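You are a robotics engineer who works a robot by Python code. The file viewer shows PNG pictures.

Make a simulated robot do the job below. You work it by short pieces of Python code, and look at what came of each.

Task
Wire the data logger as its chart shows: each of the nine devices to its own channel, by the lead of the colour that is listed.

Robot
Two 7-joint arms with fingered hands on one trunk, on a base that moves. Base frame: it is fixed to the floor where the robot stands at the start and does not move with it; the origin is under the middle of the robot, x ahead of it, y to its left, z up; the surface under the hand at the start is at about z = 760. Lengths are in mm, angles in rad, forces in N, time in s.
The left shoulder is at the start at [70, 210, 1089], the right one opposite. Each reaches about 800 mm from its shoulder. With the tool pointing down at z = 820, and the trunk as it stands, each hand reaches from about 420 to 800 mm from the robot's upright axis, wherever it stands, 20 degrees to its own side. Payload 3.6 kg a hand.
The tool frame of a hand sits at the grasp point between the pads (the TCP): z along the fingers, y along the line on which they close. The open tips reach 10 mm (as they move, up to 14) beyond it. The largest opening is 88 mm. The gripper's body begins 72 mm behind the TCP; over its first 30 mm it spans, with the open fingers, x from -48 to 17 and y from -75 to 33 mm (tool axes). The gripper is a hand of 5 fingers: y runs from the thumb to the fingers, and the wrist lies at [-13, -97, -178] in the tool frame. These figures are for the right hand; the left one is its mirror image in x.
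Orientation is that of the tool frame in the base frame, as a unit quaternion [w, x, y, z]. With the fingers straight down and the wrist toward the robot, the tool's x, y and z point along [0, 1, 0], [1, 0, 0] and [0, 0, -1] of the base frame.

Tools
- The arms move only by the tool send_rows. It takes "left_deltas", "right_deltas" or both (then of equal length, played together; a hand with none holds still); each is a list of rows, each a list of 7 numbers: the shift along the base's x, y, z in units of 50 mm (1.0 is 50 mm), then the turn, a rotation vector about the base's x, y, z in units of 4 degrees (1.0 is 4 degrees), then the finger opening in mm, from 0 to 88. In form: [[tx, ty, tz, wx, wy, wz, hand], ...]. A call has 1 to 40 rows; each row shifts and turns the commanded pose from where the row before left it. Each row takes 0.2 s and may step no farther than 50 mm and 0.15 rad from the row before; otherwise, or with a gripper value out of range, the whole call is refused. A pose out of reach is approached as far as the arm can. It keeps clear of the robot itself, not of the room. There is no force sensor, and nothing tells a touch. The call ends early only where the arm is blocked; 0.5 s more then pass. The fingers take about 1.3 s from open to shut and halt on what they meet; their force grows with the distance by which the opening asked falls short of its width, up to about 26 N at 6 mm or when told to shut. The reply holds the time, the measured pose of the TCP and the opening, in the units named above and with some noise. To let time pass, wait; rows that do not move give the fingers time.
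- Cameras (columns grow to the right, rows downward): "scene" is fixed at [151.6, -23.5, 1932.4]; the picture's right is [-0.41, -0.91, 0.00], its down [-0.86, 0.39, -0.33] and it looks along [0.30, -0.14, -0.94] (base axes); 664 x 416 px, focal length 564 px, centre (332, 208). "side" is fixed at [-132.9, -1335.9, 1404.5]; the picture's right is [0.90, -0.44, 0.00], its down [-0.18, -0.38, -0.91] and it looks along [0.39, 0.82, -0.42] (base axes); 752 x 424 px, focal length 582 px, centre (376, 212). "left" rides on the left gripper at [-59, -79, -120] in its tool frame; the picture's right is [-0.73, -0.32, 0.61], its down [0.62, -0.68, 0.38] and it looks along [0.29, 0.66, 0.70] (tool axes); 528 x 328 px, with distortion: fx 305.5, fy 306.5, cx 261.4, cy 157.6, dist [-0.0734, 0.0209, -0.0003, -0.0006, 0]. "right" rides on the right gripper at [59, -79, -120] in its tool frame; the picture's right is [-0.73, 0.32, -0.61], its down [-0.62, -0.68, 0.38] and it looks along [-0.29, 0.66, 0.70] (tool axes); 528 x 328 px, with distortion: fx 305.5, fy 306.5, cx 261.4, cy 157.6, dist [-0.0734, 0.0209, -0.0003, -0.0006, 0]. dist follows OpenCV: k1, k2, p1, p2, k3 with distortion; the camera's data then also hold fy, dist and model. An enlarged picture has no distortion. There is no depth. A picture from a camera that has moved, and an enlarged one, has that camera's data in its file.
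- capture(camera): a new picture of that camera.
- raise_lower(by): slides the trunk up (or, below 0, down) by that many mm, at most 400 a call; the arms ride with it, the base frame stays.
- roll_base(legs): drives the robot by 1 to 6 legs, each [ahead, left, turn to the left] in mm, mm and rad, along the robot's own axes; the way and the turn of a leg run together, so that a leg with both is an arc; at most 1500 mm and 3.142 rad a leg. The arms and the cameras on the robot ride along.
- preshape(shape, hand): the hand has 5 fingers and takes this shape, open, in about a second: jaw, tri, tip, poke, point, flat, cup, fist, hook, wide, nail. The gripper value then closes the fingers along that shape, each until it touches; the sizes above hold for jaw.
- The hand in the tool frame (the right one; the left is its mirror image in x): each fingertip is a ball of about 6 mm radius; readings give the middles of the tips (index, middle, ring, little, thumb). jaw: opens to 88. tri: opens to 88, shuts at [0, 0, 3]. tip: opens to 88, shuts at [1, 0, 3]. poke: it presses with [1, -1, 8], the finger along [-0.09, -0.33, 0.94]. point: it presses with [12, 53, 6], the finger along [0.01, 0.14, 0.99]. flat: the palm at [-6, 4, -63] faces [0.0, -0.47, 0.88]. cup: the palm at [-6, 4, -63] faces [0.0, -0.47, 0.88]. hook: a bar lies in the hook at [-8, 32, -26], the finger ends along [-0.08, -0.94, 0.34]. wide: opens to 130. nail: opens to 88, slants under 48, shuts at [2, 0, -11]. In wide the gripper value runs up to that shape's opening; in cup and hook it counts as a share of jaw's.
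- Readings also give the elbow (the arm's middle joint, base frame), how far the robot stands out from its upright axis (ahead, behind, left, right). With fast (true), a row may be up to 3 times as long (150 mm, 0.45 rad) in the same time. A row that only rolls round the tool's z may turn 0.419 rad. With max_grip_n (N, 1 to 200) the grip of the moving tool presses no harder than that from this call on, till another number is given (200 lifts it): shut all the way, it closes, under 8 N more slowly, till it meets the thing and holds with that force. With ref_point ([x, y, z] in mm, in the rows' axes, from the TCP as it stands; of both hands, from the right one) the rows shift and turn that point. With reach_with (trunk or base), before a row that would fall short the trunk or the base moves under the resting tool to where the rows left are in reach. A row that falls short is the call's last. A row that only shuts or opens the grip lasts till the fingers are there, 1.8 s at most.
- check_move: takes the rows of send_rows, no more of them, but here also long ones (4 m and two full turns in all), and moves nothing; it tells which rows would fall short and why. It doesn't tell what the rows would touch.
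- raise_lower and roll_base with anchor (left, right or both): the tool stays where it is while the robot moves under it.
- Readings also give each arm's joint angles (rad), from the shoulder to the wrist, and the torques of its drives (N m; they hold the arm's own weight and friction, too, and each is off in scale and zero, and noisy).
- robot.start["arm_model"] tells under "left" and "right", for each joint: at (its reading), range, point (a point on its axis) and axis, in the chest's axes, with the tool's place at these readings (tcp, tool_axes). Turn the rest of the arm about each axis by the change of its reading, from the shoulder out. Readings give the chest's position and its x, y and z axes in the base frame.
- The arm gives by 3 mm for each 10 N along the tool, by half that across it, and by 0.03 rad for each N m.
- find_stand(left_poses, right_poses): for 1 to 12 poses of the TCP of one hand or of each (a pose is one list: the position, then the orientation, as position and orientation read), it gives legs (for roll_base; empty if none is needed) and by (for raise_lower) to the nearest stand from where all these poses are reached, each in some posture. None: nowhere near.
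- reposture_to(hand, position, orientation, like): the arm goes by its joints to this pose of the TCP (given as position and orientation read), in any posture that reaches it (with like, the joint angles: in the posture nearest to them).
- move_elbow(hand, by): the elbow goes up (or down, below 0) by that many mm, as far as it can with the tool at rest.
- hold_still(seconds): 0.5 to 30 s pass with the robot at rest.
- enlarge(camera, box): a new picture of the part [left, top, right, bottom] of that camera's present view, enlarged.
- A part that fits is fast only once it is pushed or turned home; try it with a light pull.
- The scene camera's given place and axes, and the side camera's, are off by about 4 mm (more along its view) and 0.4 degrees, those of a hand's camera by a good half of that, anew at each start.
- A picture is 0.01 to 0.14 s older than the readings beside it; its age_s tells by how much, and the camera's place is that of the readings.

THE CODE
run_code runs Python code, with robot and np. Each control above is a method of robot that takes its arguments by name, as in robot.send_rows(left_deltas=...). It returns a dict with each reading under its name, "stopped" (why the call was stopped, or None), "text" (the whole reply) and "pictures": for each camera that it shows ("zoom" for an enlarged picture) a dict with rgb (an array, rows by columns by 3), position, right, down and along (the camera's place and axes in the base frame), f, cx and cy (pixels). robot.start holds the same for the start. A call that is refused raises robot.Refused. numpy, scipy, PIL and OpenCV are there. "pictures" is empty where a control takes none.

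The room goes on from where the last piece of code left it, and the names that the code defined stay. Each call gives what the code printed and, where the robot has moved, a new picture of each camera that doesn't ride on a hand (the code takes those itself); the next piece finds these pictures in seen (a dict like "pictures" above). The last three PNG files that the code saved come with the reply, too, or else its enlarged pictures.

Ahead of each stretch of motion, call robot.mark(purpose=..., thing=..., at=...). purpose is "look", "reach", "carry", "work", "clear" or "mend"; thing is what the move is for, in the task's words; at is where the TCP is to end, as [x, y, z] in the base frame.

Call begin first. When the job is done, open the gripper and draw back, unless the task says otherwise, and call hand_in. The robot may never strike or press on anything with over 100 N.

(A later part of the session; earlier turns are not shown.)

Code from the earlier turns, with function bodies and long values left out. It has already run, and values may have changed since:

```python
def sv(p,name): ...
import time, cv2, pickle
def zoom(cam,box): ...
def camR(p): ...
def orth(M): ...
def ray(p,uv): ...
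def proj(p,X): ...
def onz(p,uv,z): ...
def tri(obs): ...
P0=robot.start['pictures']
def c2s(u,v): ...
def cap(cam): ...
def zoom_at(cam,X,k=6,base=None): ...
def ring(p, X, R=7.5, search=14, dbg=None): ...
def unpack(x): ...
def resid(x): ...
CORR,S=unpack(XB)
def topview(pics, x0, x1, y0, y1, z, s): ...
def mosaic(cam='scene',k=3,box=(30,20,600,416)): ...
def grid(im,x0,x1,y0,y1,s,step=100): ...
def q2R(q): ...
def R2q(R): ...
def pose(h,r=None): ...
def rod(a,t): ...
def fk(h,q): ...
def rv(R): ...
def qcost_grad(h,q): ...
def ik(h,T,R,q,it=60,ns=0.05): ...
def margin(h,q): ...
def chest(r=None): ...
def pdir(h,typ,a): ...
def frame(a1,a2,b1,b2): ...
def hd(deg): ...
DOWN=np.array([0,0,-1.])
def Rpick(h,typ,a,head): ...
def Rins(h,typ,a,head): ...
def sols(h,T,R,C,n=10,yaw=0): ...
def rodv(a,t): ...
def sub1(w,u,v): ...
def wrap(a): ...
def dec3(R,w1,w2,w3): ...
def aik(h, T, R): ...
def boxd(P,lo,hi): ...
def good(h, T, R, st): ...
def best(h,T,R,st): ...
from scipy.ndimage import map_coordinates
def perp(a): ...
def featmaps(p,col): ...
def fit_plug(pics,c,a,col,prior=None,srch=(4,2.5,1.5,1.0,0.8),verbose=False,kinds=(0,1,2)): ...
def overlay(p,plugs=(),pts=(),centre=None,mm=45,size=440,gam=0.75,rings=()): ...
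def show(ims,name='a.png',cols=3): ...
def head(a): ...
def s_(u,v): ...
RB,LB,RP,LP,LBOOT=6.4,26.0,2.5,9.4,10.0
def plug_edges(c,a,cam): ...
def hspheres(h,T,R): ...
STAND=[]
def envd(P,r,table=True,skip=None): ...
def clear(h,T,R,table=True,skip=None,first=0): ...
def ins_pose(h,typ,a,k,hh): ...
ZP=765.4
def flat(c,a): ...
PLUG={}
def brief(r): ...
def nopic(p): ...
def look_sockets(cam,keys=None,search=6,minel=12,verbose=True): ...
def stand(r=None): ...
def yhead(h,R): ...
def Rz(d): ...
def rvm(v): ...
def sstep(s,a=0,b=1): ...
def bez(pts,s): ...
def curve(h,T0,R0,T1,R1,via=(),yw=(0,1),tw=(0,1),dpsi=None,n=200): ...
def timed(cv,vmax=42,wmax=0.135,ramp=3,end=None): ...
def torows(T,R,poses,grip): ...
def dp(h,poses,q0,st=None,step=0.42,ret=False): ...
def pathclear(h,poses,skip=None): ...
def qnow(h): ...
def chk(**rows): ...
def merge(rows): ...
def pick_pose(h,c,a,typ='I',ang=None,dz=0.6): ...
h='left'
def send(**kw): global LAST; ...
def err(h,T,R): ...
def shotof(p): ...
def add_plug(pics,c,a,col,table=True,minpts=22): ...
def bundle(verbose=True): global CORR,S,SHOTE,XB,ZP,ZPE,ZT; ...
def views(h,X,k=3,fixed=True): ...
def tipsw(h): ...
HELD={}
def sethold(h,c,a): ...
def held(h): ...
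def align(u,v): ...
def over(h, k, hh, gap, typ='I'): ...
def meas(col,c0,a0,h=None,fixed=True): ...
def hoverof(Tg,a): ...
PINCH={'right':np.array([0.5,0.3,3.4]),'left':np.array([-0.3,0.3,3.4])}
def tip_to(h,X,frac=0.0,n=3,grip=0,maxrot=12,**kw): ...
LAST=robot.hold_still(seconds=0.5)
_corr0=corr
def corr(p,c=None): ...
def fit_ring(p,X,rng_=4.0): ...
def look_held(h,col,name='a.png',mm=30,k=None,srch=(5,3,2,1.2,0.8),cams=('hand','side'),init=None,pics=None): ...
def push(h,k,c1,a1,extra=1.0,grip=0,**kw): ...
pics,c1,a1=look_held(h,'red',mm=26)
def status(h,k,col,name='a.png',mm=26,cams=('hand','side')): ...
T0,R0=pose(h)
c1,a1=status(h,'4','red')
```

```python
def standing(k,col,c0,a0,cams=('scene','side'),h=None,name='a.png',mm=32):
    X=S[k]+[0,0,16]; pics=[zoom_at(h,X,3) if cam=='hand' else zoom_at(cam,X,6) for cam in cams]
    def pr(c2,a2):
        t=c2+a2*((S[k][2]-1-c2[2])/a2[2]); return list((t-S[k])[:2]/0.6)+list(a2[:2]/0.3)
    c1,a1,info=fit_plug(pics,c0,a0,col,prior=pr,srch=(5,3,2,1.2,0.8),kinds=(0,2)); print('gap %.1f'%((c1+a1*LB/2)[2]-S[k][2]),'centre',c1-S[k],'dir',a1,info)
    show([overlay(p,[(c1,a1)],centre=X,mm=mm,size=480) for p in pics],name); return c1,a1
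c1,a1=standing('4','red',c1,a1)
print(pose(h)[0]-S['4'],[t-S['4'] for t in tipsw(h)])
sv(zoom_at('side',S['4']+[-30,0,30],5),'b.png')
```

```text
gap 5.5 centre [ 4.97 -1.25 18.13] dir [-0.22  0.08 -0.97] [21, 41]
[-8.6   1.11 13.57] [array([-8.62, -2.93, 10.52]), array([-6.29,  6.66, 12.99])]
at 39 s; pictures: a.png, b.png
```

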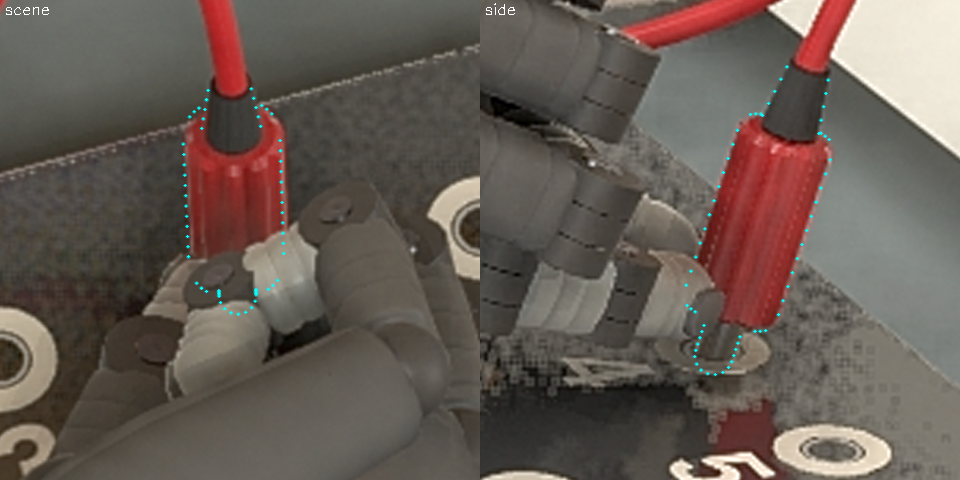

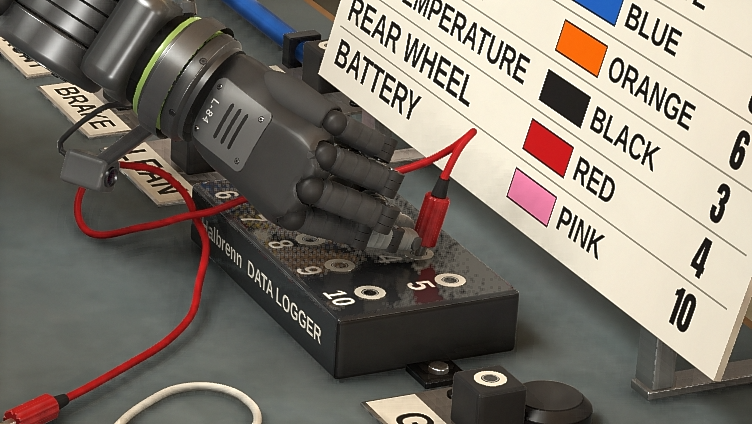

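```python
robot.mark(purpose='mend',thing='red plug in channel 4',at=(S['4']+[0,0,18]).round(0).tolist())
T0,R0=pose(h); R1=Rins(h,'I',33,-20); P=c1-a1*6+hd(-20)*1.0; T1=P-R1@PINCH[h]
ps=[(T0,R0),(T0+[-0.5,0,1],R0)]+timed(curve(h,T0+[-0.5,0,1],R0,T1,R1,via=[T0+[0,0,10],T1-hd(-20)*6]),vmax=6,wmax=0.04,ramp=2)
send(left_deltas=torows(T0,R0,ps,26),max_grip_n=5); err(h,T1,R1); print(len(ps),LAST[h+'_fingertips'][0],LAST[h+'_fingertips'][4])
X=S['4']+[0,0,16]; pics=[zoom_at(h,X,3),zoom_at('scene',X),zoom_at('side',X)]
show([overlay(p,[(c1,a1)],pts=tipsw(h),centre=X,mm=32) for p in pics])
```

```text
left t=41.4 pos err [ 2.18 -0.28 -2.89] rot err deg [-0.03  0.13  0.05] open 27.7 q [ 1.04  0.55 -1.69  1.34  0.05  0.04 -0.08] m=0.88 chest z 1212.0
8 [-0.1, 19.6, 2.7] [-0.2, -19.9, 2.6]
at 41 s; pictures: scene, side, a.png
```

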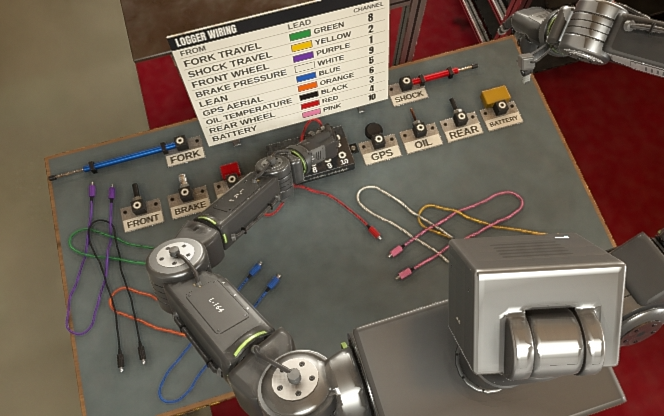

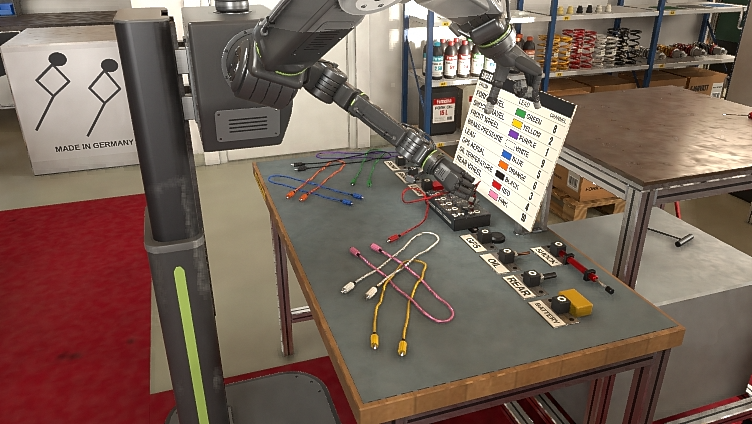

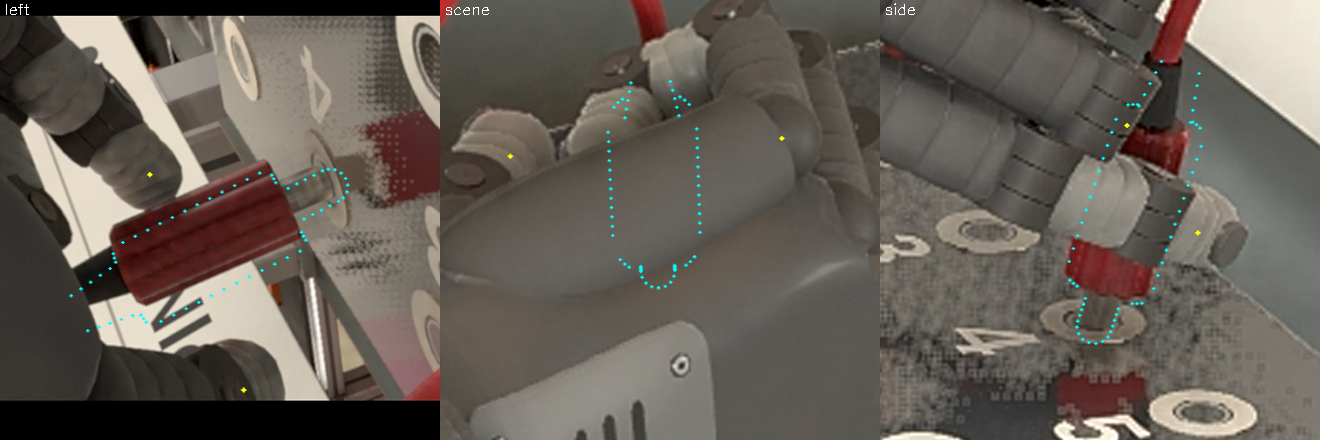

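```python
print(fit_ring(pics[0],S['4']), pics[0].get('dpos'))
def pr(c2,a2,k='4'):
    t=c2+a2*((S[k][2]-1-c2[2])/a2[2]); return list((t-S[k])[:2]/0.6)+list(a2[:2]/0.3)
c1,a1,info=fit_plug([pics[0],pics[2]],c1+[-1,0,0.5],a1,'red',prior=pr,srch=(4,3,2,1.2,0.8)); print('gap %.1f'%((c1+a1*LB/2)[2]-S['4'][2]),c1-S['4'],a1,info); sethold(h,c1,a1)
print([t-S['4'] for t in tipsw(h)])
show([overlay(p,[(c1,a1)],pts=[t+pics[0]['dpos'] for t in tipsw(h)],centre=X,mm=32,rings=[S['4']],size=520) for p in (pics[0],pics[2])])
```

```text
(array([ 0.42, -0.58]), 0.53) [0.4  0.13 0.58]
gap 5.9 [ 2.98 -1.72 18.72] [-0.15  0.07 -0.99] [53, 28]
in hand: centre [-5.69  1.86 -0.59] dir [-0.92 -0.02  0.4 ] angle 23.6, y -1.1
[array([  2.39, -20.37,  21.64]), array([15.73, 16.81, 21.56])]
at 41 s; pictures: a.png
```

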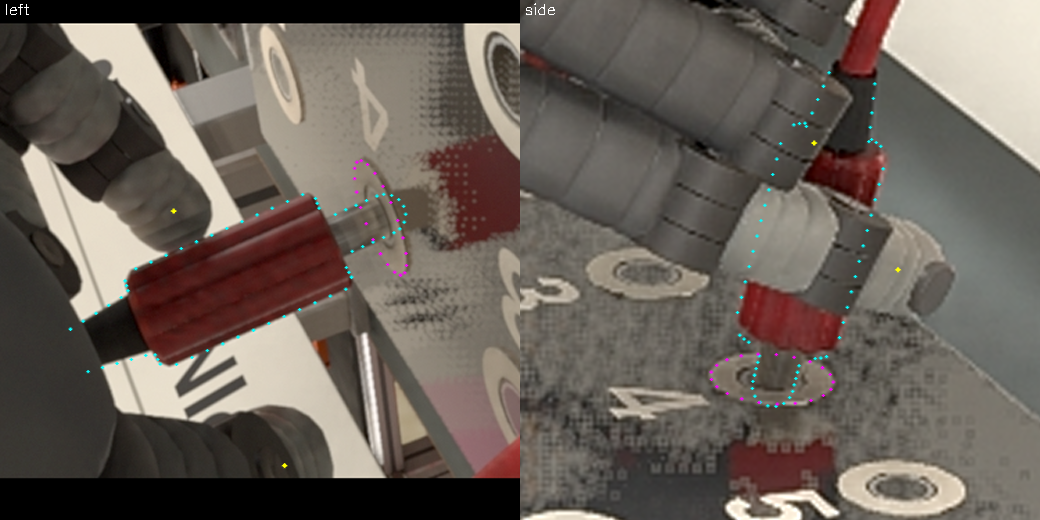

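```python
def shift(h,d,n=2,grip=0,**kw):
    T0,R0=pose(h); d=np.array(d,float); g=np.broadcast_to(grip,(n,))
    send(**{h+'_deltas':[[*(d/n/50).tolist(),0,0,0,float(g[i])] for i in range(n)]},**kw); err(h,T0+d,R0); print(LAST[h+'_fingertips'][0],LAST[h+'_fingertips'][4],LAST[h+'_joint torques'])
def insock(h,k,col,c0,a0,hh,name='a.png',pics=None):
    X=S[k]+[0,0,14]; pics=pics or [zoom_at(h,X,3),zoom_at('side',X)]
    rr=fit_ring(pics[0],S[k]); dh=pics[0].get('dpos',np.zeros(3))
    def pr(c2,a2):
        t=c2+a2*((S[k][2]-1-c2[2])/a2[2]); return list((t-S[k])[:2]/0.6)+list(a2[:2]/0.3)
    c1,a1,info=fit_plug(pics,c0,a0,col,prior=pr,srch=(4,3,2,1.2,0.8)); m=np.mean(tipsw(h),0)+dh; F=c1+a1*LB/2
    G=c1+a1*((m-c1)@a1); d=hd(hh); y=np.cross([0,0,1],d)
    print('ring',rr,info,'gap %.1f'%(F[2]-S[k][2]),'lean (d,left) deg',np.degrees([-a1@d,-a1@y]).round(1),'| pinch above front %.1f, plug outward of tips %.1f'%((F-G)@a1,(G-m)@d),'| tips-socket (d,left,z)',np.array([(m-S[k])@d,(m-S[k])@y,(m-S[k])[2]]))
    show([overlay(p,[(c1,a1)],pts=[t+dh for t in tipsw(h)],centre=X,mm=28,rings=[S[k]],size=520) for p in pics],name); return c1,a1
shift(h,-3.5*hd(-20)+1.7*hd(-110)+[0,0,2.3],n=2,grip=[22,18])
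c1,a1=insock(h,'4','red',c1,a1,-20)
```

```text
left t=42.4 pos err [0.47 0.8  0.  ] rot err deg [0. 0. 0.] open 19.1 q [ 1.04  0.56 -1.69  1.36  0.04  0.03 -0.08] m=0.88 chest z 1212.0
[-0.6, 12.8, 2.0] [-0.3, -12.4, 2.0] [17.09, 1.11, 5.16, 1.4, 0.04, 0.1, 0.0]
ring (array([1.06, 0.06]), 0.56) [36, 29] gap 6.0 lean (d,left) deg [ 9.2 -0.7] | pinch above front 19.3, plug outward of tips -0.4 | tips-socket (d,left,z) [ 4.92 -0.09 24.98]
at 42 s; pictures: scene, side, a.png
```

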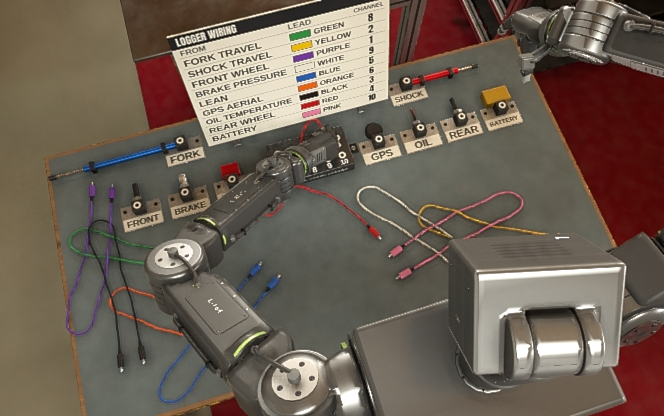

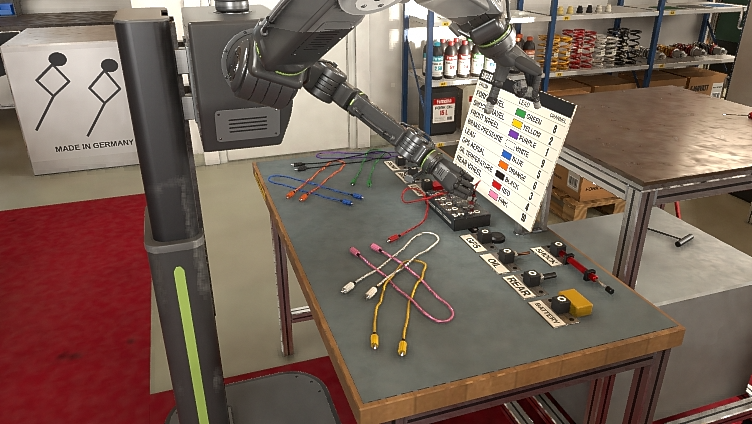

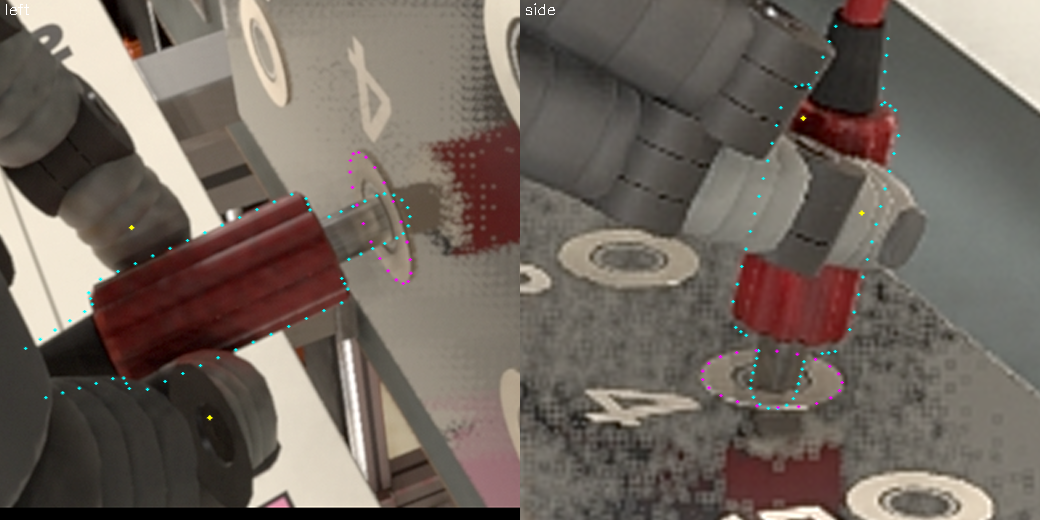

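```python
send(left_deltas=[[0,0,0,0,0,0,0]],max_grip_n=8)
shift(h,-4.6*hd(-20)+[0,0,-0.3],n=3)
c1,a1=insock(h,'4','red',S['4']+[0,0,19],DOWN,-20)
```

```text
left t=44.9 pos err [-0.88 -0.27  0.5 ] rot err deg [ 0.08 -0.12  0.06] open 10.8 q [ 1.03  0.57 -1.68  1.39  0.04  0.02 -0.09] m=0.88 chest z 1212.0
[-0.9, 10.6, 2.6] [-0.4, -9.4, 2.2] [15.67, 1.45, 4.37, 1.58, 0.06, -0.06, 0.0]
ring (array([ 0.5, -0.1]), 0.66) [38, 40] gap 6.9 lean (d,left) deg [ 0.1 -1. ] | pinch above front 17.5, plug outward of tips 0.0 | tips-socket (d,left,z) [ 0.02 -0.85 24.42]
at 45 s; pictures: scene, side, a.png
```

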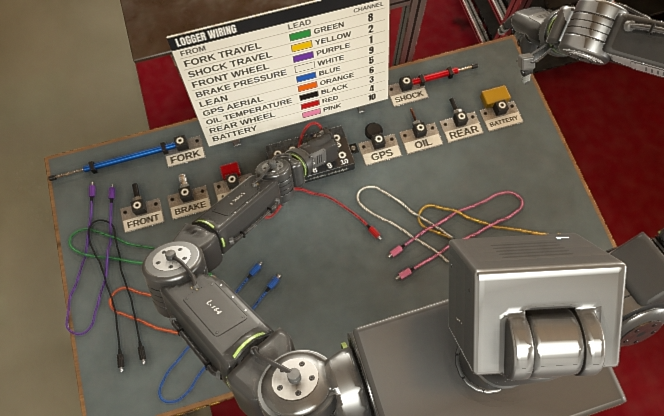

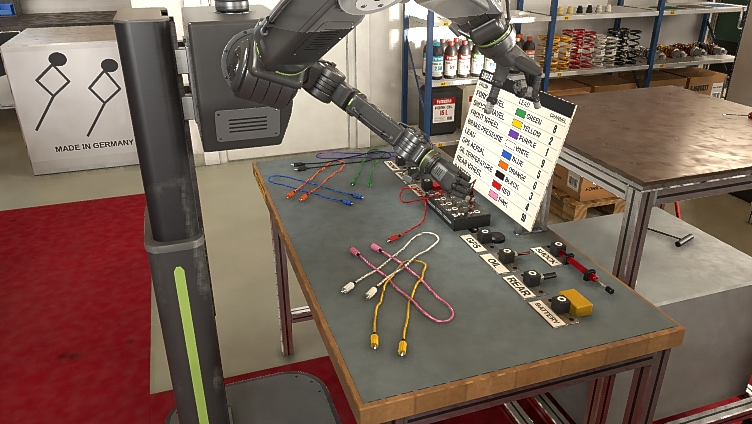

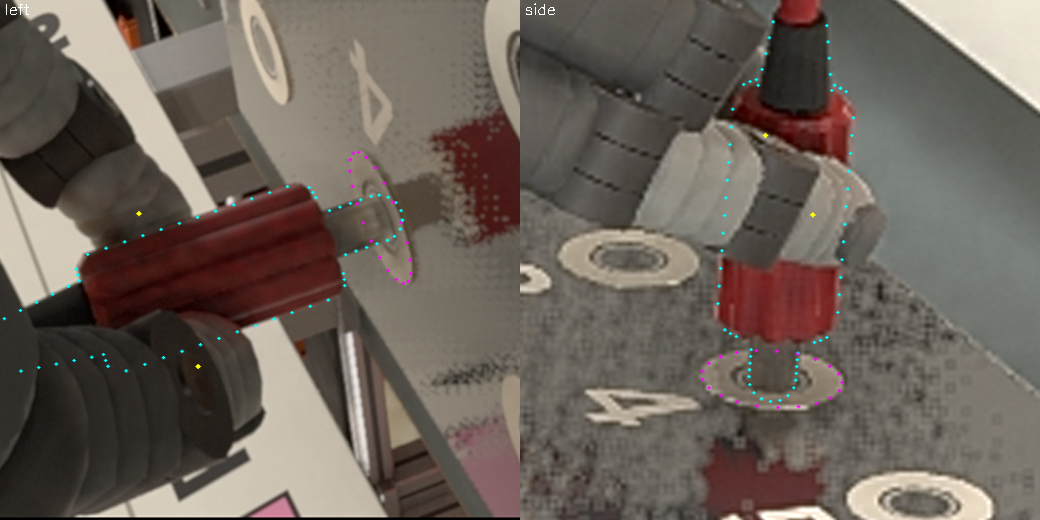

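```python
def force(h,tau0,tau=None):
    tau=np.array(LAST[h+'_joint torques'] if tau is None else tau); t,R,P,W=fk(h,qnow(h)); J=np.cross(W,t-P)/1000
    w=np.array([1/0.7,1/0.7,1/0.5,1/0.5,1/0.15,1/0.15,1/0.1]); F=np.linalg.lstsq(J*w[:,None],(tau-np.array(tau0))*w,rcond=None)[0]; return chest()[1]@F
TAU0=LAST[h+'_joint torques']
robot.mark(purpose='work',thing='red plug into channel 4',at=(pose(h)[0]+[0,0,-7]).round(0).tolist())
send(left_deltas=[[0,0,0,0,0,0,0]]*2+[[0,0.2/50,-1.75/50,0,0,0,0]]*4,max_grip_n=14); print(LAST[h+'_position'],LAST[h+'_fingertips'][0],LAST[h+'_fingertips'][4],LAST[h+'_joint torques'],'F',force(h,TAU0))
c1,a1=insock(h,'4','red',S['4']+[0,0,17],DOWN,-20)
```

```text
[669.9, -229.9, 818.0] [-0.9, 10.6, 2.6] [1.0, -7.8, 1.9] [12.34, 1.76, 1.36, -0.11, 0.37, -0.42, 0.21] F [ 0.52 -0.75 -7.64]
ring (array([-1.06,  0.06]), 0.58) [34, 36] gap 4.9 lean (d,left) deg [ 1.  -4.3] | pinch above front 15.9, plug outward of tips -1.3 | tips-socket (d,left,z) [ 1.49 -1.17 20.78]
at 47 s; pictures: scene, side, a.png
```

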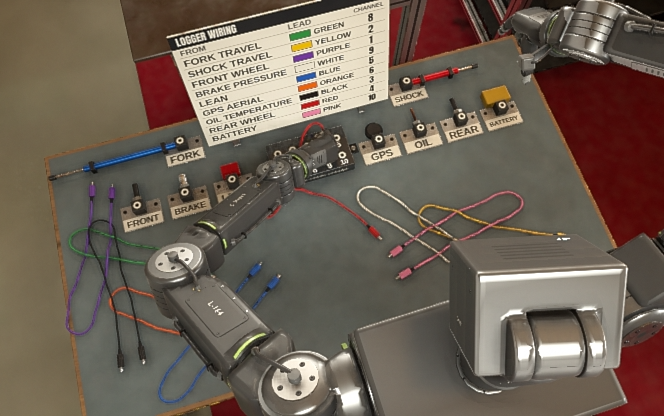

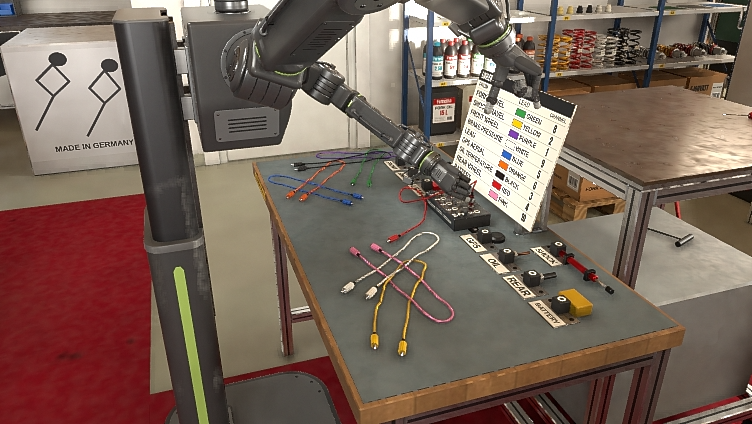

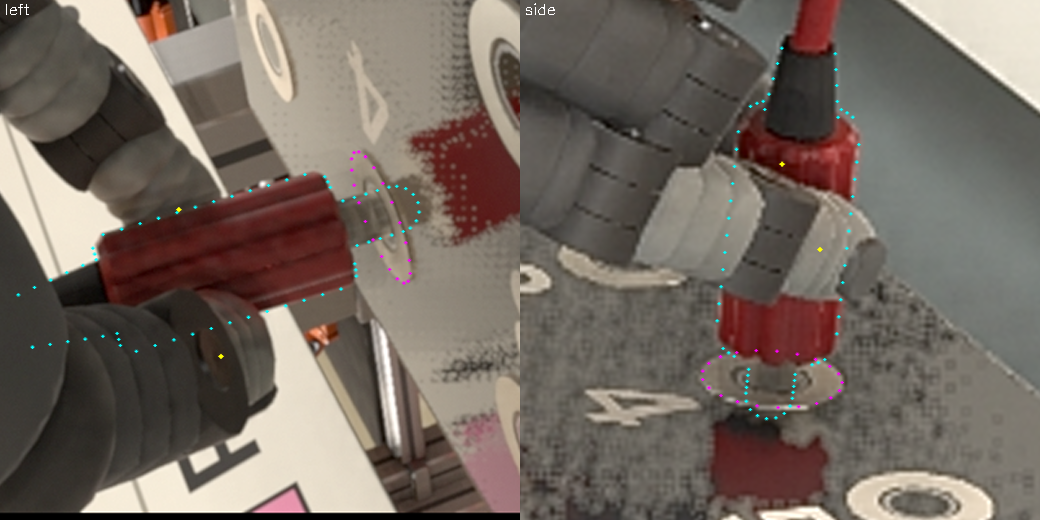

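```python
shift(h,1.6*hd(70)+[0,0,-6],n=4); print('F',force(h,TAU0))
c1,a1=insock(h,'4','red',S['4']+[0,0,15],DOWN,-20)
```

```text
left t=47.8 pos err [-2.35 -0.3   0.5 ] rot err deg [-0.05  0.01 -0.15] open 9.8 q [ 1.    0.55 -1.66  1.34  0.03  0.05 -0.1 ] m=0.91 chest z 1211.0
[-0.7, 10.6, 3.3] [1.2, -9.0, 2.2] [8.43, 1.86, 0.13, -0.51, 0.29, -0.49, 0.24]
F [ -0.54  -1.07 -11.8 ]
ring (array([ 2.38, -0.18]), 0.34) [30, 27] gap 0.8 lean (d,left) deg [ 0.3 -3.1] | pinch above front 17.6, plug outward of tips -0.2 | tips-socket (d,left,z) [-0.32 -1.   18.48]
at 48 s; pictures: scene, side, a.png
```

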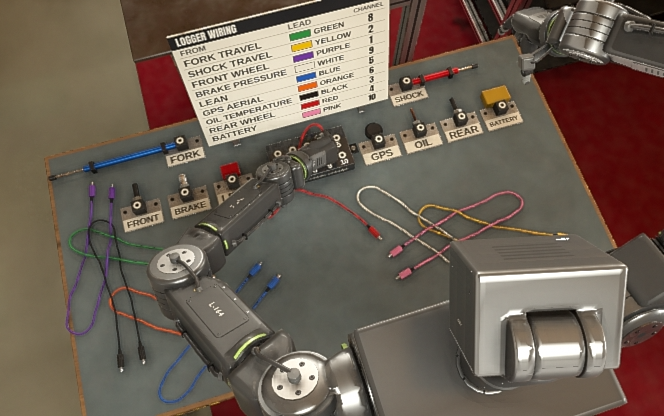

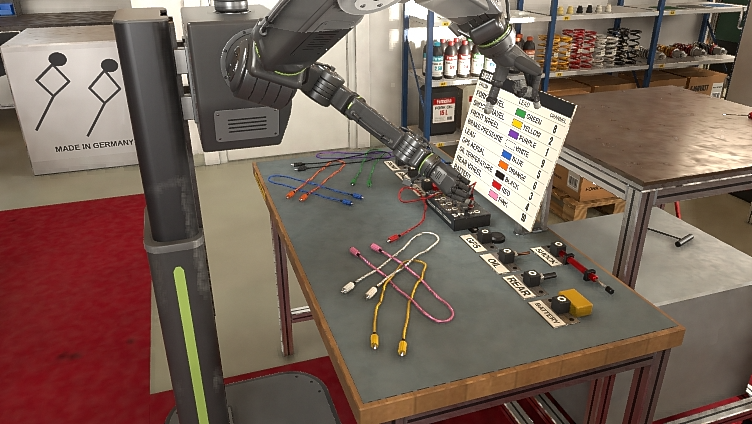

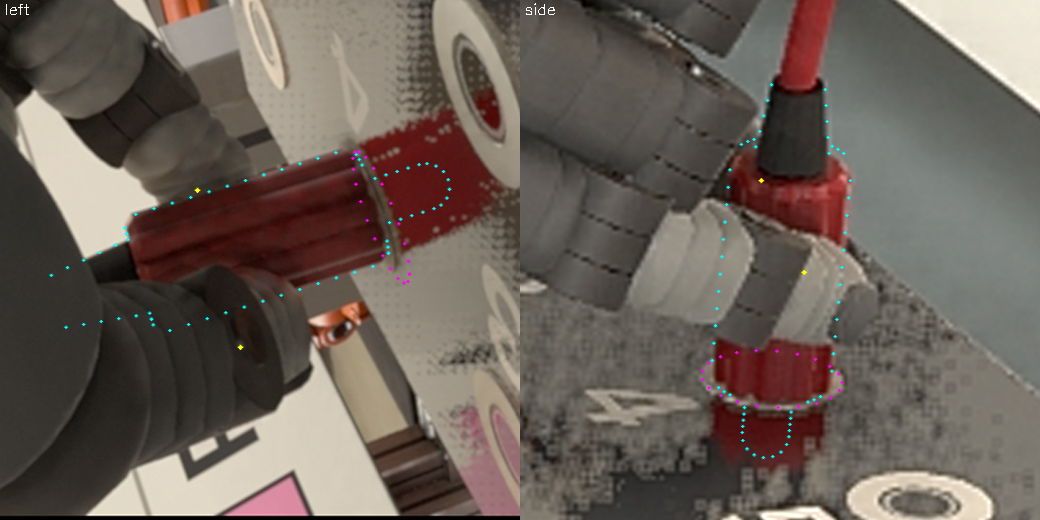

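```python
def release(h,hh,back=55,up=60,side=0,op=23):
    T0,R0=pose(h); d=hd(hh); y=np.cross([0,0,1],d); T1=T0-d*back+[0,0,up]+y*side
    ps=[(T0+[0,0,1.0],R0),(T0+[0,0,2.0],R0),(T0+[0,0,2.5],R0)]+timed(curve(h,T0+[0,0,2.5],R0,T1,R0,via=[T0-d*24+[0,0,14]]),vmax=22,ramp=3,end=2)
    robot.mark(purpose='clear',thing='plug',at=T1.round(0).tolist())
    send(**{h+'_deltas':torows(T0,R0,ps,op)},max_grip_n=5); err(h,*ps[-1]); HELD.pop(h,None)
def seat(k,col,name='a.png',h=None):
    X=S[k]+[0,0,14]; pics=[zoom_at('side',X,8),zoom_at('scene',X,8)]
    def pr(c2,a2):
        t=c2+a2*((S[k][2]-4-c2[2])/a2[2]); return list((t-S[k])[:2]/0.4)+list(a2[:2]/0.06)
    c1,a1,info=fit_plug(pics,S[k]+[0,0,LB/2+0.5],DOWN,col,prior=pr,srch=(3,2,1.2,0.8),kinds=(0,2)); print(k,col,'gap %.1f'%((c1+a1*LB/2)[2]-S[k][2]),'dir',a1,info)
    ims=[overlay(p,[],centre=X,mm=26,size=440,pts=[S[k]+[0,0,LB+LBOOT]]) for p in pics]
    if h: ims.append(overlay(zoom_at(h,X,4),[],centre=X,mm=26,size=440))
    if name: show(ims,name)
    return ims
release(h,-20,side=15); STAND.append('4')
seat('4','red',h=h); sv(zoom('side',[300,140,560,290]),'b.png')
```

```text
left t=50.1 pos err [ 2.55  2.19 -5.  ] rot err deg [0.04 0.25 0.25] open 22.8 q [ 1.1   0.79 -1.72  1.75  0.06 -0.12 -0.08] m=0.76 chest z 1212.7
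4 red gap 0.0 dir [ 0.01  0.03 -1.  ] [36, 26]
at 50 s; pictures: scene, side, a.png, b.png
```

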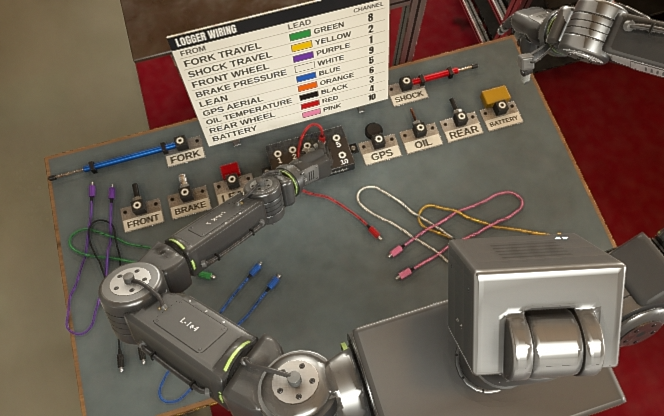

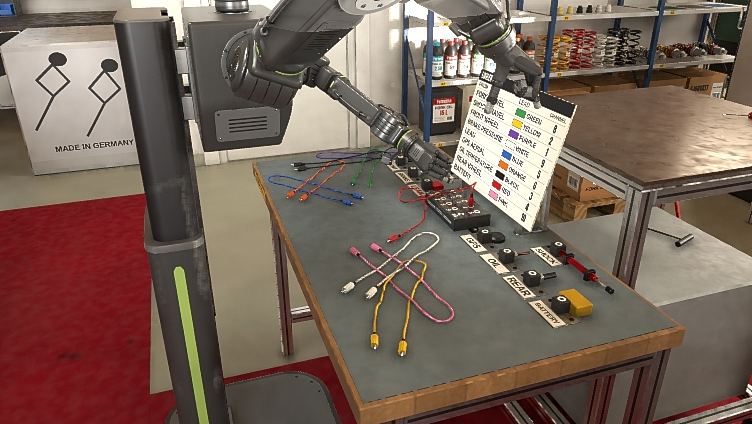

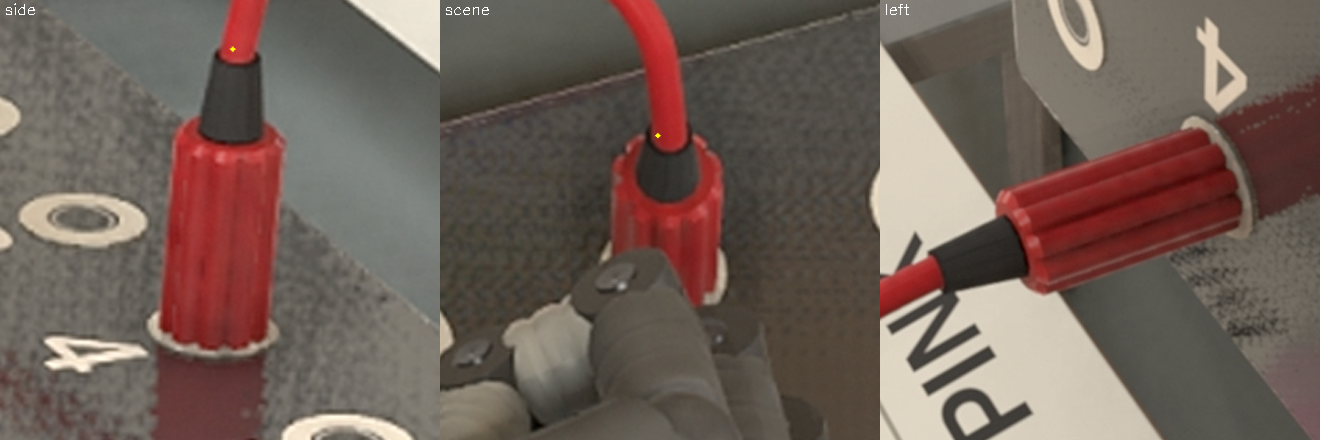

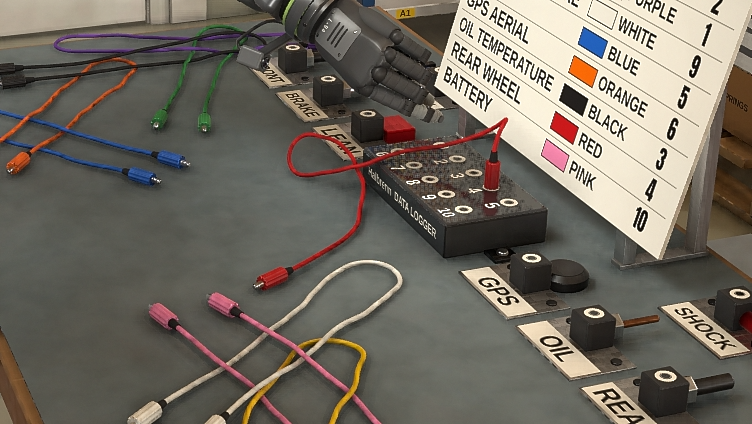

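```python
def find_plug(col,uvA,uvB,p):
    q=corr(p); A_=onz(q,uvA,ZP); B_=onz(q,uvB,ZP); a0=(B_-A_)/np.linalg.norm(B_-A_); return (A_+B_)/2,a0
ims=[]
c0,a0=find_plug('red',(367,226),(382,239),P0['scene']); c,a,pics=meas('red',c0,a0); PLUG['red',0]=(c,a); ims+=[overlay(p,[(c,a)],mm=40,size=300) for p in pics]
for i in (0,1):
    c,a,pics=meas('blue',PLUG['blue',i][0]+[-2,1,1.8],PLUG['blue',i][1]); PLUG['blue',i]=(c,a); ims+=[overlay(p,[(c,a)],mm=40,size=300) for p in pics]
show(ims)
def plan(h,T1,R1,via0,via1,vmax=40,wmax=0.135,tries=None,minclear=8,T0R0=None,q0=None,skip=None,verbose=True,dpsi=None,ramp=3,zmin=None):
    T0,R0=T0R0 or pose(h); q0=qnow(h) if q0 is None else q0; res=[]; mid=(T0+via0+T1+via1)/2
    s=1 if h=='left' else -1
    for off in (tries or [(0,0,0),(90,0,0),(0,0,70),(-80,0,0),(0,-90*s,0),(0,90*s,0),(90,-90*s,0),(0,0,-60)]):
        for yw,tw in [((0,1),(0,1)),((0,.7),(.3,1)),((.3,1),(0,.7))]:
            ps=timed(curve(h,T0,R0,T1,R1,via=[T0+via0,mid+np.array(off),T1+via1],yw=yw,tw=tw,n=80,dpsi=dpsi),vmax=vmax,wmax=wmax,ramp=ramp)
            m=dp(h,ps,q0)
            if m[0]<0: continue
            cl=pathclear(h,ps[1:-1] or ps,skip)
            res.append((-min(m[0],0.35)*30+len(ps)*0.5+np.linalg.norm(off)/60+max(0,minclear-cl[0])*2,m,cl,off,yw,ps))
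        if res and min(r[0] for r in res)<-10.4+len(res[0][5])*0.5 and off==(0,0,0): break
    if not res: print('no path'); return None
    res.sort(key=lambda r:r[0]); b=res[0]
    if verbose: print(h,'rows',len(b[5]),'dp',b[1],'clear',b[2],b[3],b[4])
    return b[5]
def both(pl,pr,gl,gr,dl=0,dr=0):
    L=torows(*pose('left'),pl,gl); Rr=torows(*pose('right'),pr,gr)
    L=[[0]*6+[L[0][6]]]*dl+L; Rr=[[0]*6+[Rr[0][6]]]*dr+Rr; n=max(len(L),len(Rr))
    L+=[[0]*6+[L[-1][6]]]*(n-len(L)); Rr+=[[0]*6+[Rr[-1][6]]]*(n-len(Rr)); return dict(left_deltas=L,right_deltas=Rr)
def armpts(h,q):
    C,CR=chest(); t,R,P,W=fk(h,q); S_,E,Wc=C+CR@P[1],C+CR@P[3],C+CR@P[5]
    A=[S_+(E-S_)*f for f in (.5,.75,1)]+[E+(Wc-E)*f for f in (.25,.5,.75)]; Hs,r=hspheres(h,C+CR@t,CR@R)
    return np.vstack([A,Hs]),np.r_[[60,60,65,55,50,50],r]
def armgap(pl,pr,dl=0,dr=0):
    ql=dp('left',pl,qnow('left'),ret=True)[1][:,:7] if pl else np.array([qnow('left')]); qr=dp('right',pr,qnow('right'),ret=True)[1][:,:7] if pr else np.array([qnow('right')]); out=[]
    for i in range(max(len(ql)+dl,len(qr)+dr)):
        A,ra=armpts('left',ql[np.clip(i-dl,0,len(ql)-1)]); B,rb=armpts('right',qr[np.clip(i-dr,0,len(qr)-1)])
        out.append((np.linalg.norm(A[:,None]-B[None],axis=2)-ra[:,None]-rb[None]).min())
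    return round(min(out)),int(np.argmin(out))
c,a=PLUG['red',0]; TgR,RgR=pick_pose('right',c,a,dz=0); ThR=hoverof(TgR,a); print(best('right',TgR,RgR,stand()),clear('right',TgR,RgR,table=False))
pr_=plan('right',ThR,RgR,np.array([-20,20,-80]),-hd(head(a))*30+[0,0,90])
cb,ab=PLUG['blue',0]; TgL,RgL=pick_pose('left',cb,ab,dz=0); ThL=hoverof(TgL,ab); print(best('left',TgL,RgL,stand()))
pl_=plan('left',ThL,RgL,np.array([-30,30,40]),-hd(head(ab))*30+[0,0,60])
print(armgap(pl_,pr_)); kw=both(pl_,pr_,25,np.interp(np.arange(len(pr_)),[0,8],[80,25])); print(chk(**kw))
```

```text
red [ 438.65 -251.88  766.96] -161.4 [50, 47] moved [ 0.78  0.34 -0.29]
blue [466.17  14.23 767.23] -62.3 [55, 43] moved [-0.16 -0.14 -0.06]
blue [424.6  -10.57 767.  ] -61.4 [53, 45] moved [-0.17 -0.1  -0.03]
0.17636147321591933 (40.8, 'logger', 34)
no path
0.4059984171567743
left rows 29 dp (0.27, 4.93) clear (38.4, 'table', 7, 26) (0, 0, 0) (0.3, 1)
(364, 0)
Traceback (most recent call last):
  File "code50", line 42, in <module>
    print(armgap(pl_,pr_)); kw=both(pl_,pr_,25,np.interp(np.arange(len(pr_)),[0,8],[80,25])); print(chk(**kw))
                                                                   ~~~^^^^^
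TypeError: object of type 'NoneType' has no len()
at 50 s; pictures: a.png
```

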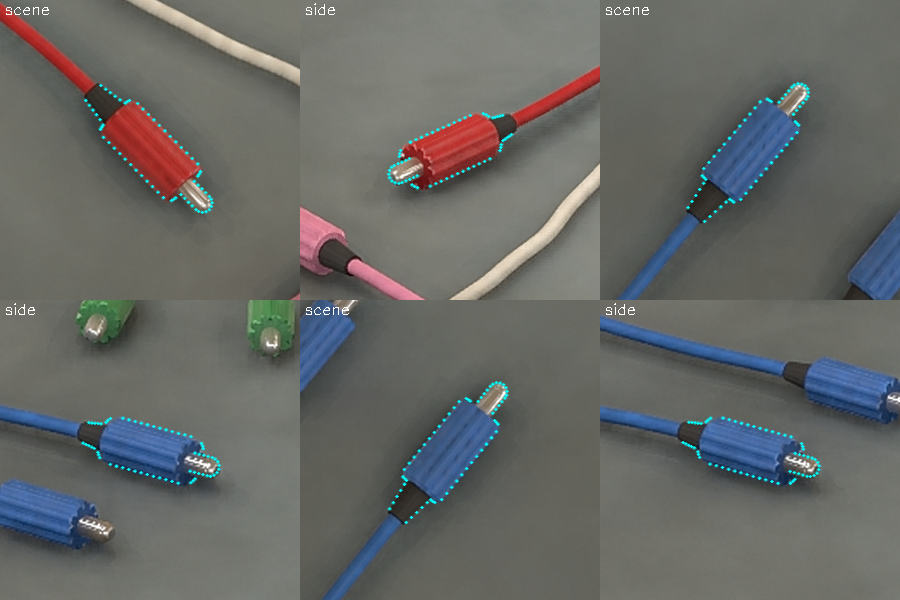

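```python
def listsol(h,T,R,st=None):
    Q,m,el=good(h,T,R,st or stand()); 
    for i in np.argsort(-m)[:40:4]: print('  %.2f'%m[i],Q[i],el[i].round(0))
listsol('right',TgR,RgR); print('hover'); listsol('right',ThR,RgR); print(qnow('right'))
st=stand()
for dz in (-170,-100,0,80,160):
    s2=(*st[:3],st[3]+dz); print(dz,'R-I %.2f'%best('right',TgR,RgR,s2),'R-L %.2f'%best('right',*pick_pose('right',c,a,'L'),s2),'L-I %.2f'%best('left',*pick_pose('left',c,a),s2),'L rear',[round(best('left',*ins_pose('left','I',33,'rear',hh),s2),2) for hh in (-60,-45,-30,-15)])
print('insert'); listsol('right',*ins_pose('right','I',33,'rear',0))
```

```text
0.18 [ 1.3   0.01 -2.38  0.89 -0.34  1.24  1.68] [ 409. -427. 1107.]
  0.14 [ 1.23  0.07 -2.18  0.89  2.58 -1.28 -1.37] [ 401. -441. 1091.]
  0.12 [ 1.2   0.09 -2.12  0.89  2.51 -1.29 -1.34] [ 399. -444. 1086.]
  0.08 [ 1.15  0.12 -1.99  0.89  2.38 -1.33 -1.29] [ 392. -450. 1074.]
  0.06 [ 1.12  0.13 -1.92  0.89  2.31 -1.36 -1.27] [ 389. -452. 1068.]
  0.01 [ 1.07  0.14 -1.78  0.89  2.18 -1.41 -1.23] [ 382. -456. 1056.]
hover
  0.08 [ 1.36 -0.07 -2.48  0.78 -0.18  1.33  1.65] [ 415. -403. 1124.]
  0.06 [ 1.31 -0.02 -2.29  0.78 -0.39  1.36  1.73] [ 411. -416. 1112.]
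  0.03 [ 1.27  0.01 -2.16  0.78  2.61 -1.38 -1.36] [ 407. -423. 1102.]
  0.02 [ 1.24  0.03 -2.1   0.78 -0.6   1.39  1.8 ] [ 405. -426. 1097.]
[-0.37  2.21  0.44  2.08  1.55 -0.84  0.97]
-170 R-I 0.21 R-L -1.00 L-I 0.63 L rear [-1, np.float64(0.17), np.float64(0.19), np.float64(0.12)]
-100 R-I 0.22 R-L -1.00 L-I 0.76 L rear [-1, np.float64(0.07), np.float64(0.12), np.float64(0.07)]
0 R-I 0.18 R-L -1.00 L-I 0.79 L rear [-1, -1, -1, -1]
80 R-I -1.00 R-L -1.00 L-I 0.74 L rear [-1, -1, -1, -1]
160 R-I -1.00 R-L -1.00 L-I 0.42 L rear [-1, -1, -1, -1]
insert
  0.95 [ 0.82  1.03 -1.47  1.31 -0.04  0.47 -0.11] [ 224. -671. 1088.]
  0.91 [ 0.6   1.   -1.11  1.31 -0.45  0.5   0.17] [ 206. -664. 1061.]
  0.84 [ 0.42  0.92 -0.79  1.31 -0.79  0.58  0.38] [ 191. -651. 1034.]
  0.72 [ 1.06  1.02 -1.84  1.31  0.37  0.49 -0.39] [ 245. -672. 1113.]
  0.61 [ 1.14  1.01 -1.96  1.31  0.5   0.51 -0.47] [ 253. -671. 1121.]
  0.48 [ 0.2   0.59 -0.12  1.31 -1.47  0.93  0.62] [ 177. -584.  963.]
  0.44 [ 0.23  0.71 -0.31  1.31  1.86 -0.8  -2.56] [ 176. -610.  984.]
  0.40 [ 0.27  0.79 -0.46  1.31  2.   -0.72 -2.6 ] [ 179. -626. 1000.]
  0.38 [ 1.27  0.97 -2.18  1.31 -2.41 -0.56  2.53] [ 269. -667. 1136.]
  0.34 [ 1.21  0.99 -2.07  1.31 -2.52 -0.53  2.6 ] [ 261. -670. 1129.]
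at 50 s; pictures: none, as the robot has not moved
```

```python
def bestins(h,k,st,hs=(-45,-30,-15,0,15,30)):
    o=[(best(h,*ins_pose(h,'I',33,k,hh),st),hh) for hh in hs if clear(h,*ins_pose(h,'I',33,k,hh))[0]>3]; return max(o) if o else (-2,0)
STS=[(x,y,yw,z) for (x,y,yw) in [(70,-300,-0.12),(100,-300,-0.12),(70,-340,-0.12),(100,-340,-0.12),(100,-330,0.0)] for z in (1130,1212)]
print('%16s'%'',' '.join('%9s'%('%d,%d'%s[:2]) for s in STS)); print('%16s'%'',' '.join('%9s'%('%.1f,%d'%s[2:]) for s in STS))
for key,hh_,typ in [(('red',0),'left','I'),(('white',0),'left','I'),(('white',1),'left','I'),(('yellow',0),'left','I'),(('yellow',1),'left','I'),(('yellow',0),'right','L'),(('pink',0),'right','I'),(('pink',1),'right','I'),(('blue',1),'left','I'),(('orange',1),'left','I'),(('green',1),'left','I'),(('black',0),'left','L'),(('purple',0),'left','I')]:
    print('%8s %5s %s'%(key[0],hh_,typ),' '.join('%9.2f'%best(hh_,*pick_pose(hh_,*PLUG[key],typ),s) for s in STS))
for k,hh_ in [('fork','left'),('front','left'),('brake','left'),('oil','left'),('rear','left'),('shock','left'),('batt','right'),('10','right'),('shock','right')]:
    print('%8s %5s  '%(k,hh_),' '.join('%5.2f/%3d'%bestins(hh_,k,s) for s in STS))
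q=corr(P0['side']); print('right front leg top',[onz(q,(404,424),z) for z in (700,720)])
sv(zoom('side',[330,350,520,424]),'a.png')
```

```text
70,-300   70,-300  100,-300  100,-300   70,-340   70,-340  100,-340  100,-340  100,-330  100,-330
                 -0.1,1130 -0.1,1212 -0.1,1130 -0.1,1212 -0.1,1130 -0.1,1212 -0.1,1130 -0.1,1212  0.0,1130  0.0,1212
     red  left I      0.67      0.70      0.62      0.75      0.63      0.68      0.62      0.70      0.67      0.67
   white  left I      0.40      0.64      0.34      0.59      0.31      0.56      0.25      0.51      0.34      0.59
   white  left I      0.27      0.53      0.22      0.48      0.20      0.46      0.15      0.41      0.22      0.48
  yellow  left I      0.27      0.28      0.23      0.27      0.34      0.41      0.28      0.40     -1.00      0.31
  yellow  left I     -1.00      0.38     -1.00      0.37     -1.00      0.49     -1.00      0.48     -1.00      0.42
  yellow right L     -1.00      0.18      0.08      0.19     -1.00      0.13     -1.00      0.14     -1.00      0.08
    pink right I      0.28      0.53      0.21      0.47      0.34      0.59      0.27      0.53      0.19      0.46
    pink right I      0.16      0.42      0.11      0.38      0.22      0.49     -1.00      0.45     -1.00      0.39
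    blue  left I      0.18      0.45      0.14      0.41      0.27      0.52      0.23      0.49      0.22      0.48
  orange  left I      0.42      0.42      0.44      0.19      0.28      0.28      0.30      0.30      0.35      0.34
   green  left I      0.31      0.23      0.35      0.31      0.14     -1.00      0.20      0.09      0.24      0.13
   black  left L      0.54      0.61      0.53      0.58      0.64      0.57      0.64      0.67      0.50      0.59
  purple  left I     -1.00     -1.00      0.52     -1.00     -1.00     -1.00     -1.00     -1.00     -1.00     -1.00
    fork  left    0.85/ 15 -1.00/ 15  1.07/ 15  0.72/ 15  0.66/ 15 -1.00/ 15  0.92/ 15  0.47/ 15  0.81/ 15 -1.00/ 15
   front  left    1.23/ 30  0.94/ 30  1.12/ 30  1.09/ 30  1.06/ 30  0.71/ 30  1.13/ 30  0.90/ 30  1.17/ 30  0.87/ 30
   brake  left    1.04/ 15  1.13/ 30  0.92/ 15  1.15/ 15  1.09/ 15  1.23/ 30  1.04/ 15  1.11/ 30  1.07/ 15  1.15/ 30
     oil  left    0.82/-30  0.72/-30  0.85/-30  0.77/-30  0.92/-30  0.84/-30  0.95/-45  0.88/-30  0.78/-30  0.70/-30
    rear  left    0.52/-30  0.42/-30  0.55/-45  0.47/-30  0.65/-30  0.56/-30  0.68/-45  0.60/-30  0.49/-30  0.41/-30
   shock  left    0.45/  0  0.26/  0  0.51/  0  0.39/  0  0.59/  0  0.45/  0  0.65/  0  0.54/  0  0.43/  0  0.29/  0
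    batt right    0.91/  0  0.98/  0  0.80/  0  1.01/  0  0.82/  0  1.05/  0  0.85/ 15  0.94/  0  0.84/ 15  0.89/  0
      10 right    0.78/ 15  0.70/ 15  0.84/ 30  0.76/ 15  0.67/ 30  0.59/ 15  0.73/ 30  0.65/ 15  0.86/ 30  0.83/ 30
   shock right    0.97/  0  0.84/-15  1.06/  0  0.93/  0  0.91/  0  0.76/-15  0.99/  0  0.87/  0  1.03/ 15  1.07/  0
right front leg top [array([ 216.15, -717.96,  700.  ]), array([ 206.28, -735.45,  720.  ])]
at 50 s; pictures: a.png
```

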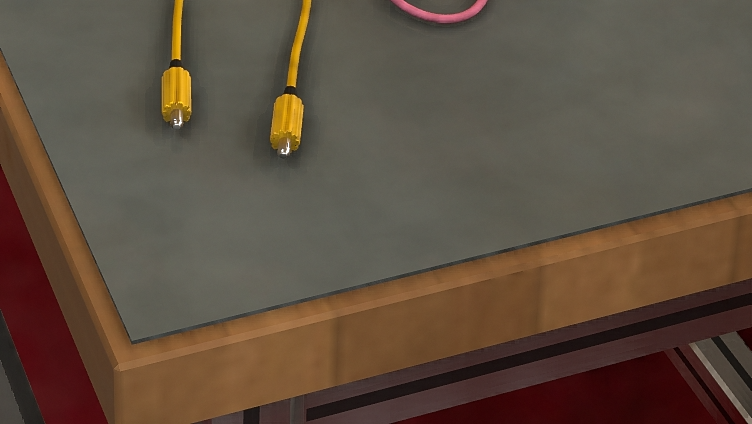

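```python
h='left'; c,a=PLUG['red',0]; Tg,Rg=pick_pose(h,c,a,dz=0); Th=hoverof(Tg,a)
bx,by,bt=LAST['robot x, y, heading']; db=np.array([100-bx,-305-by,0]); leg=Rz(-np.degrees(bt))@db; print(leg)
Tm=Th-db+[0,0,75]
ps=plan(h,Tm,Rg,np.array([-40,20,40]),np.array([20,0,15]),tries=[(0,0,0)])
rows=torows(*pose(h),ps,25); s=chk(left_deltas=rows); print(s,pathclear(h,ps))
if s=='every row is in reach':
    robot.mark(purpose='reach',thing='second plug of the red lead',at=Tg.round(0).tolist())
    send(left_deltas=rows); err(h,Tm,Rg)
    LAST=robot.roll_base(legs=[[float(leg[0]),float(leg[1]),0.0]]); brief(LAST)
    sv(cap(h),'a.png')
```

```text
[  42.06 -110.5     0.  ]
left rows 16 dp (0.48, 1.63) clear (79.6, 'logger', 0, 0) (0, 0, 0) (0, 1)
every row is in reach (63.6, 'plug 4', 0, 0)
left t=53.8 pos err [-0.46 -1.04  0.47] rot err deg [-0.35 -0.07  0.02] open 23.4 q [ 1.41  0.94 -2.04  1.86  2.37 -0.63 -0.68] m=0.49 chest z 1214.6
t 55.8 stopped None
left [471.8, -242.8, 875.3] 23.4 [1.408, 0.935, -2.042, 1.857, 2.37, -0.632, -0.681] m=0.49
right [561.3, -640.9, 1135.9] 88.0 [-0.374, 2.208, 0.433, 2.089, 1.538, -0.834, 0.981] m=0.36
base [106.8, -307.5, -0.124] chest [103.6, -307.9, 1213.8]
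at 56 s; pictures: scene, side, a.png
```

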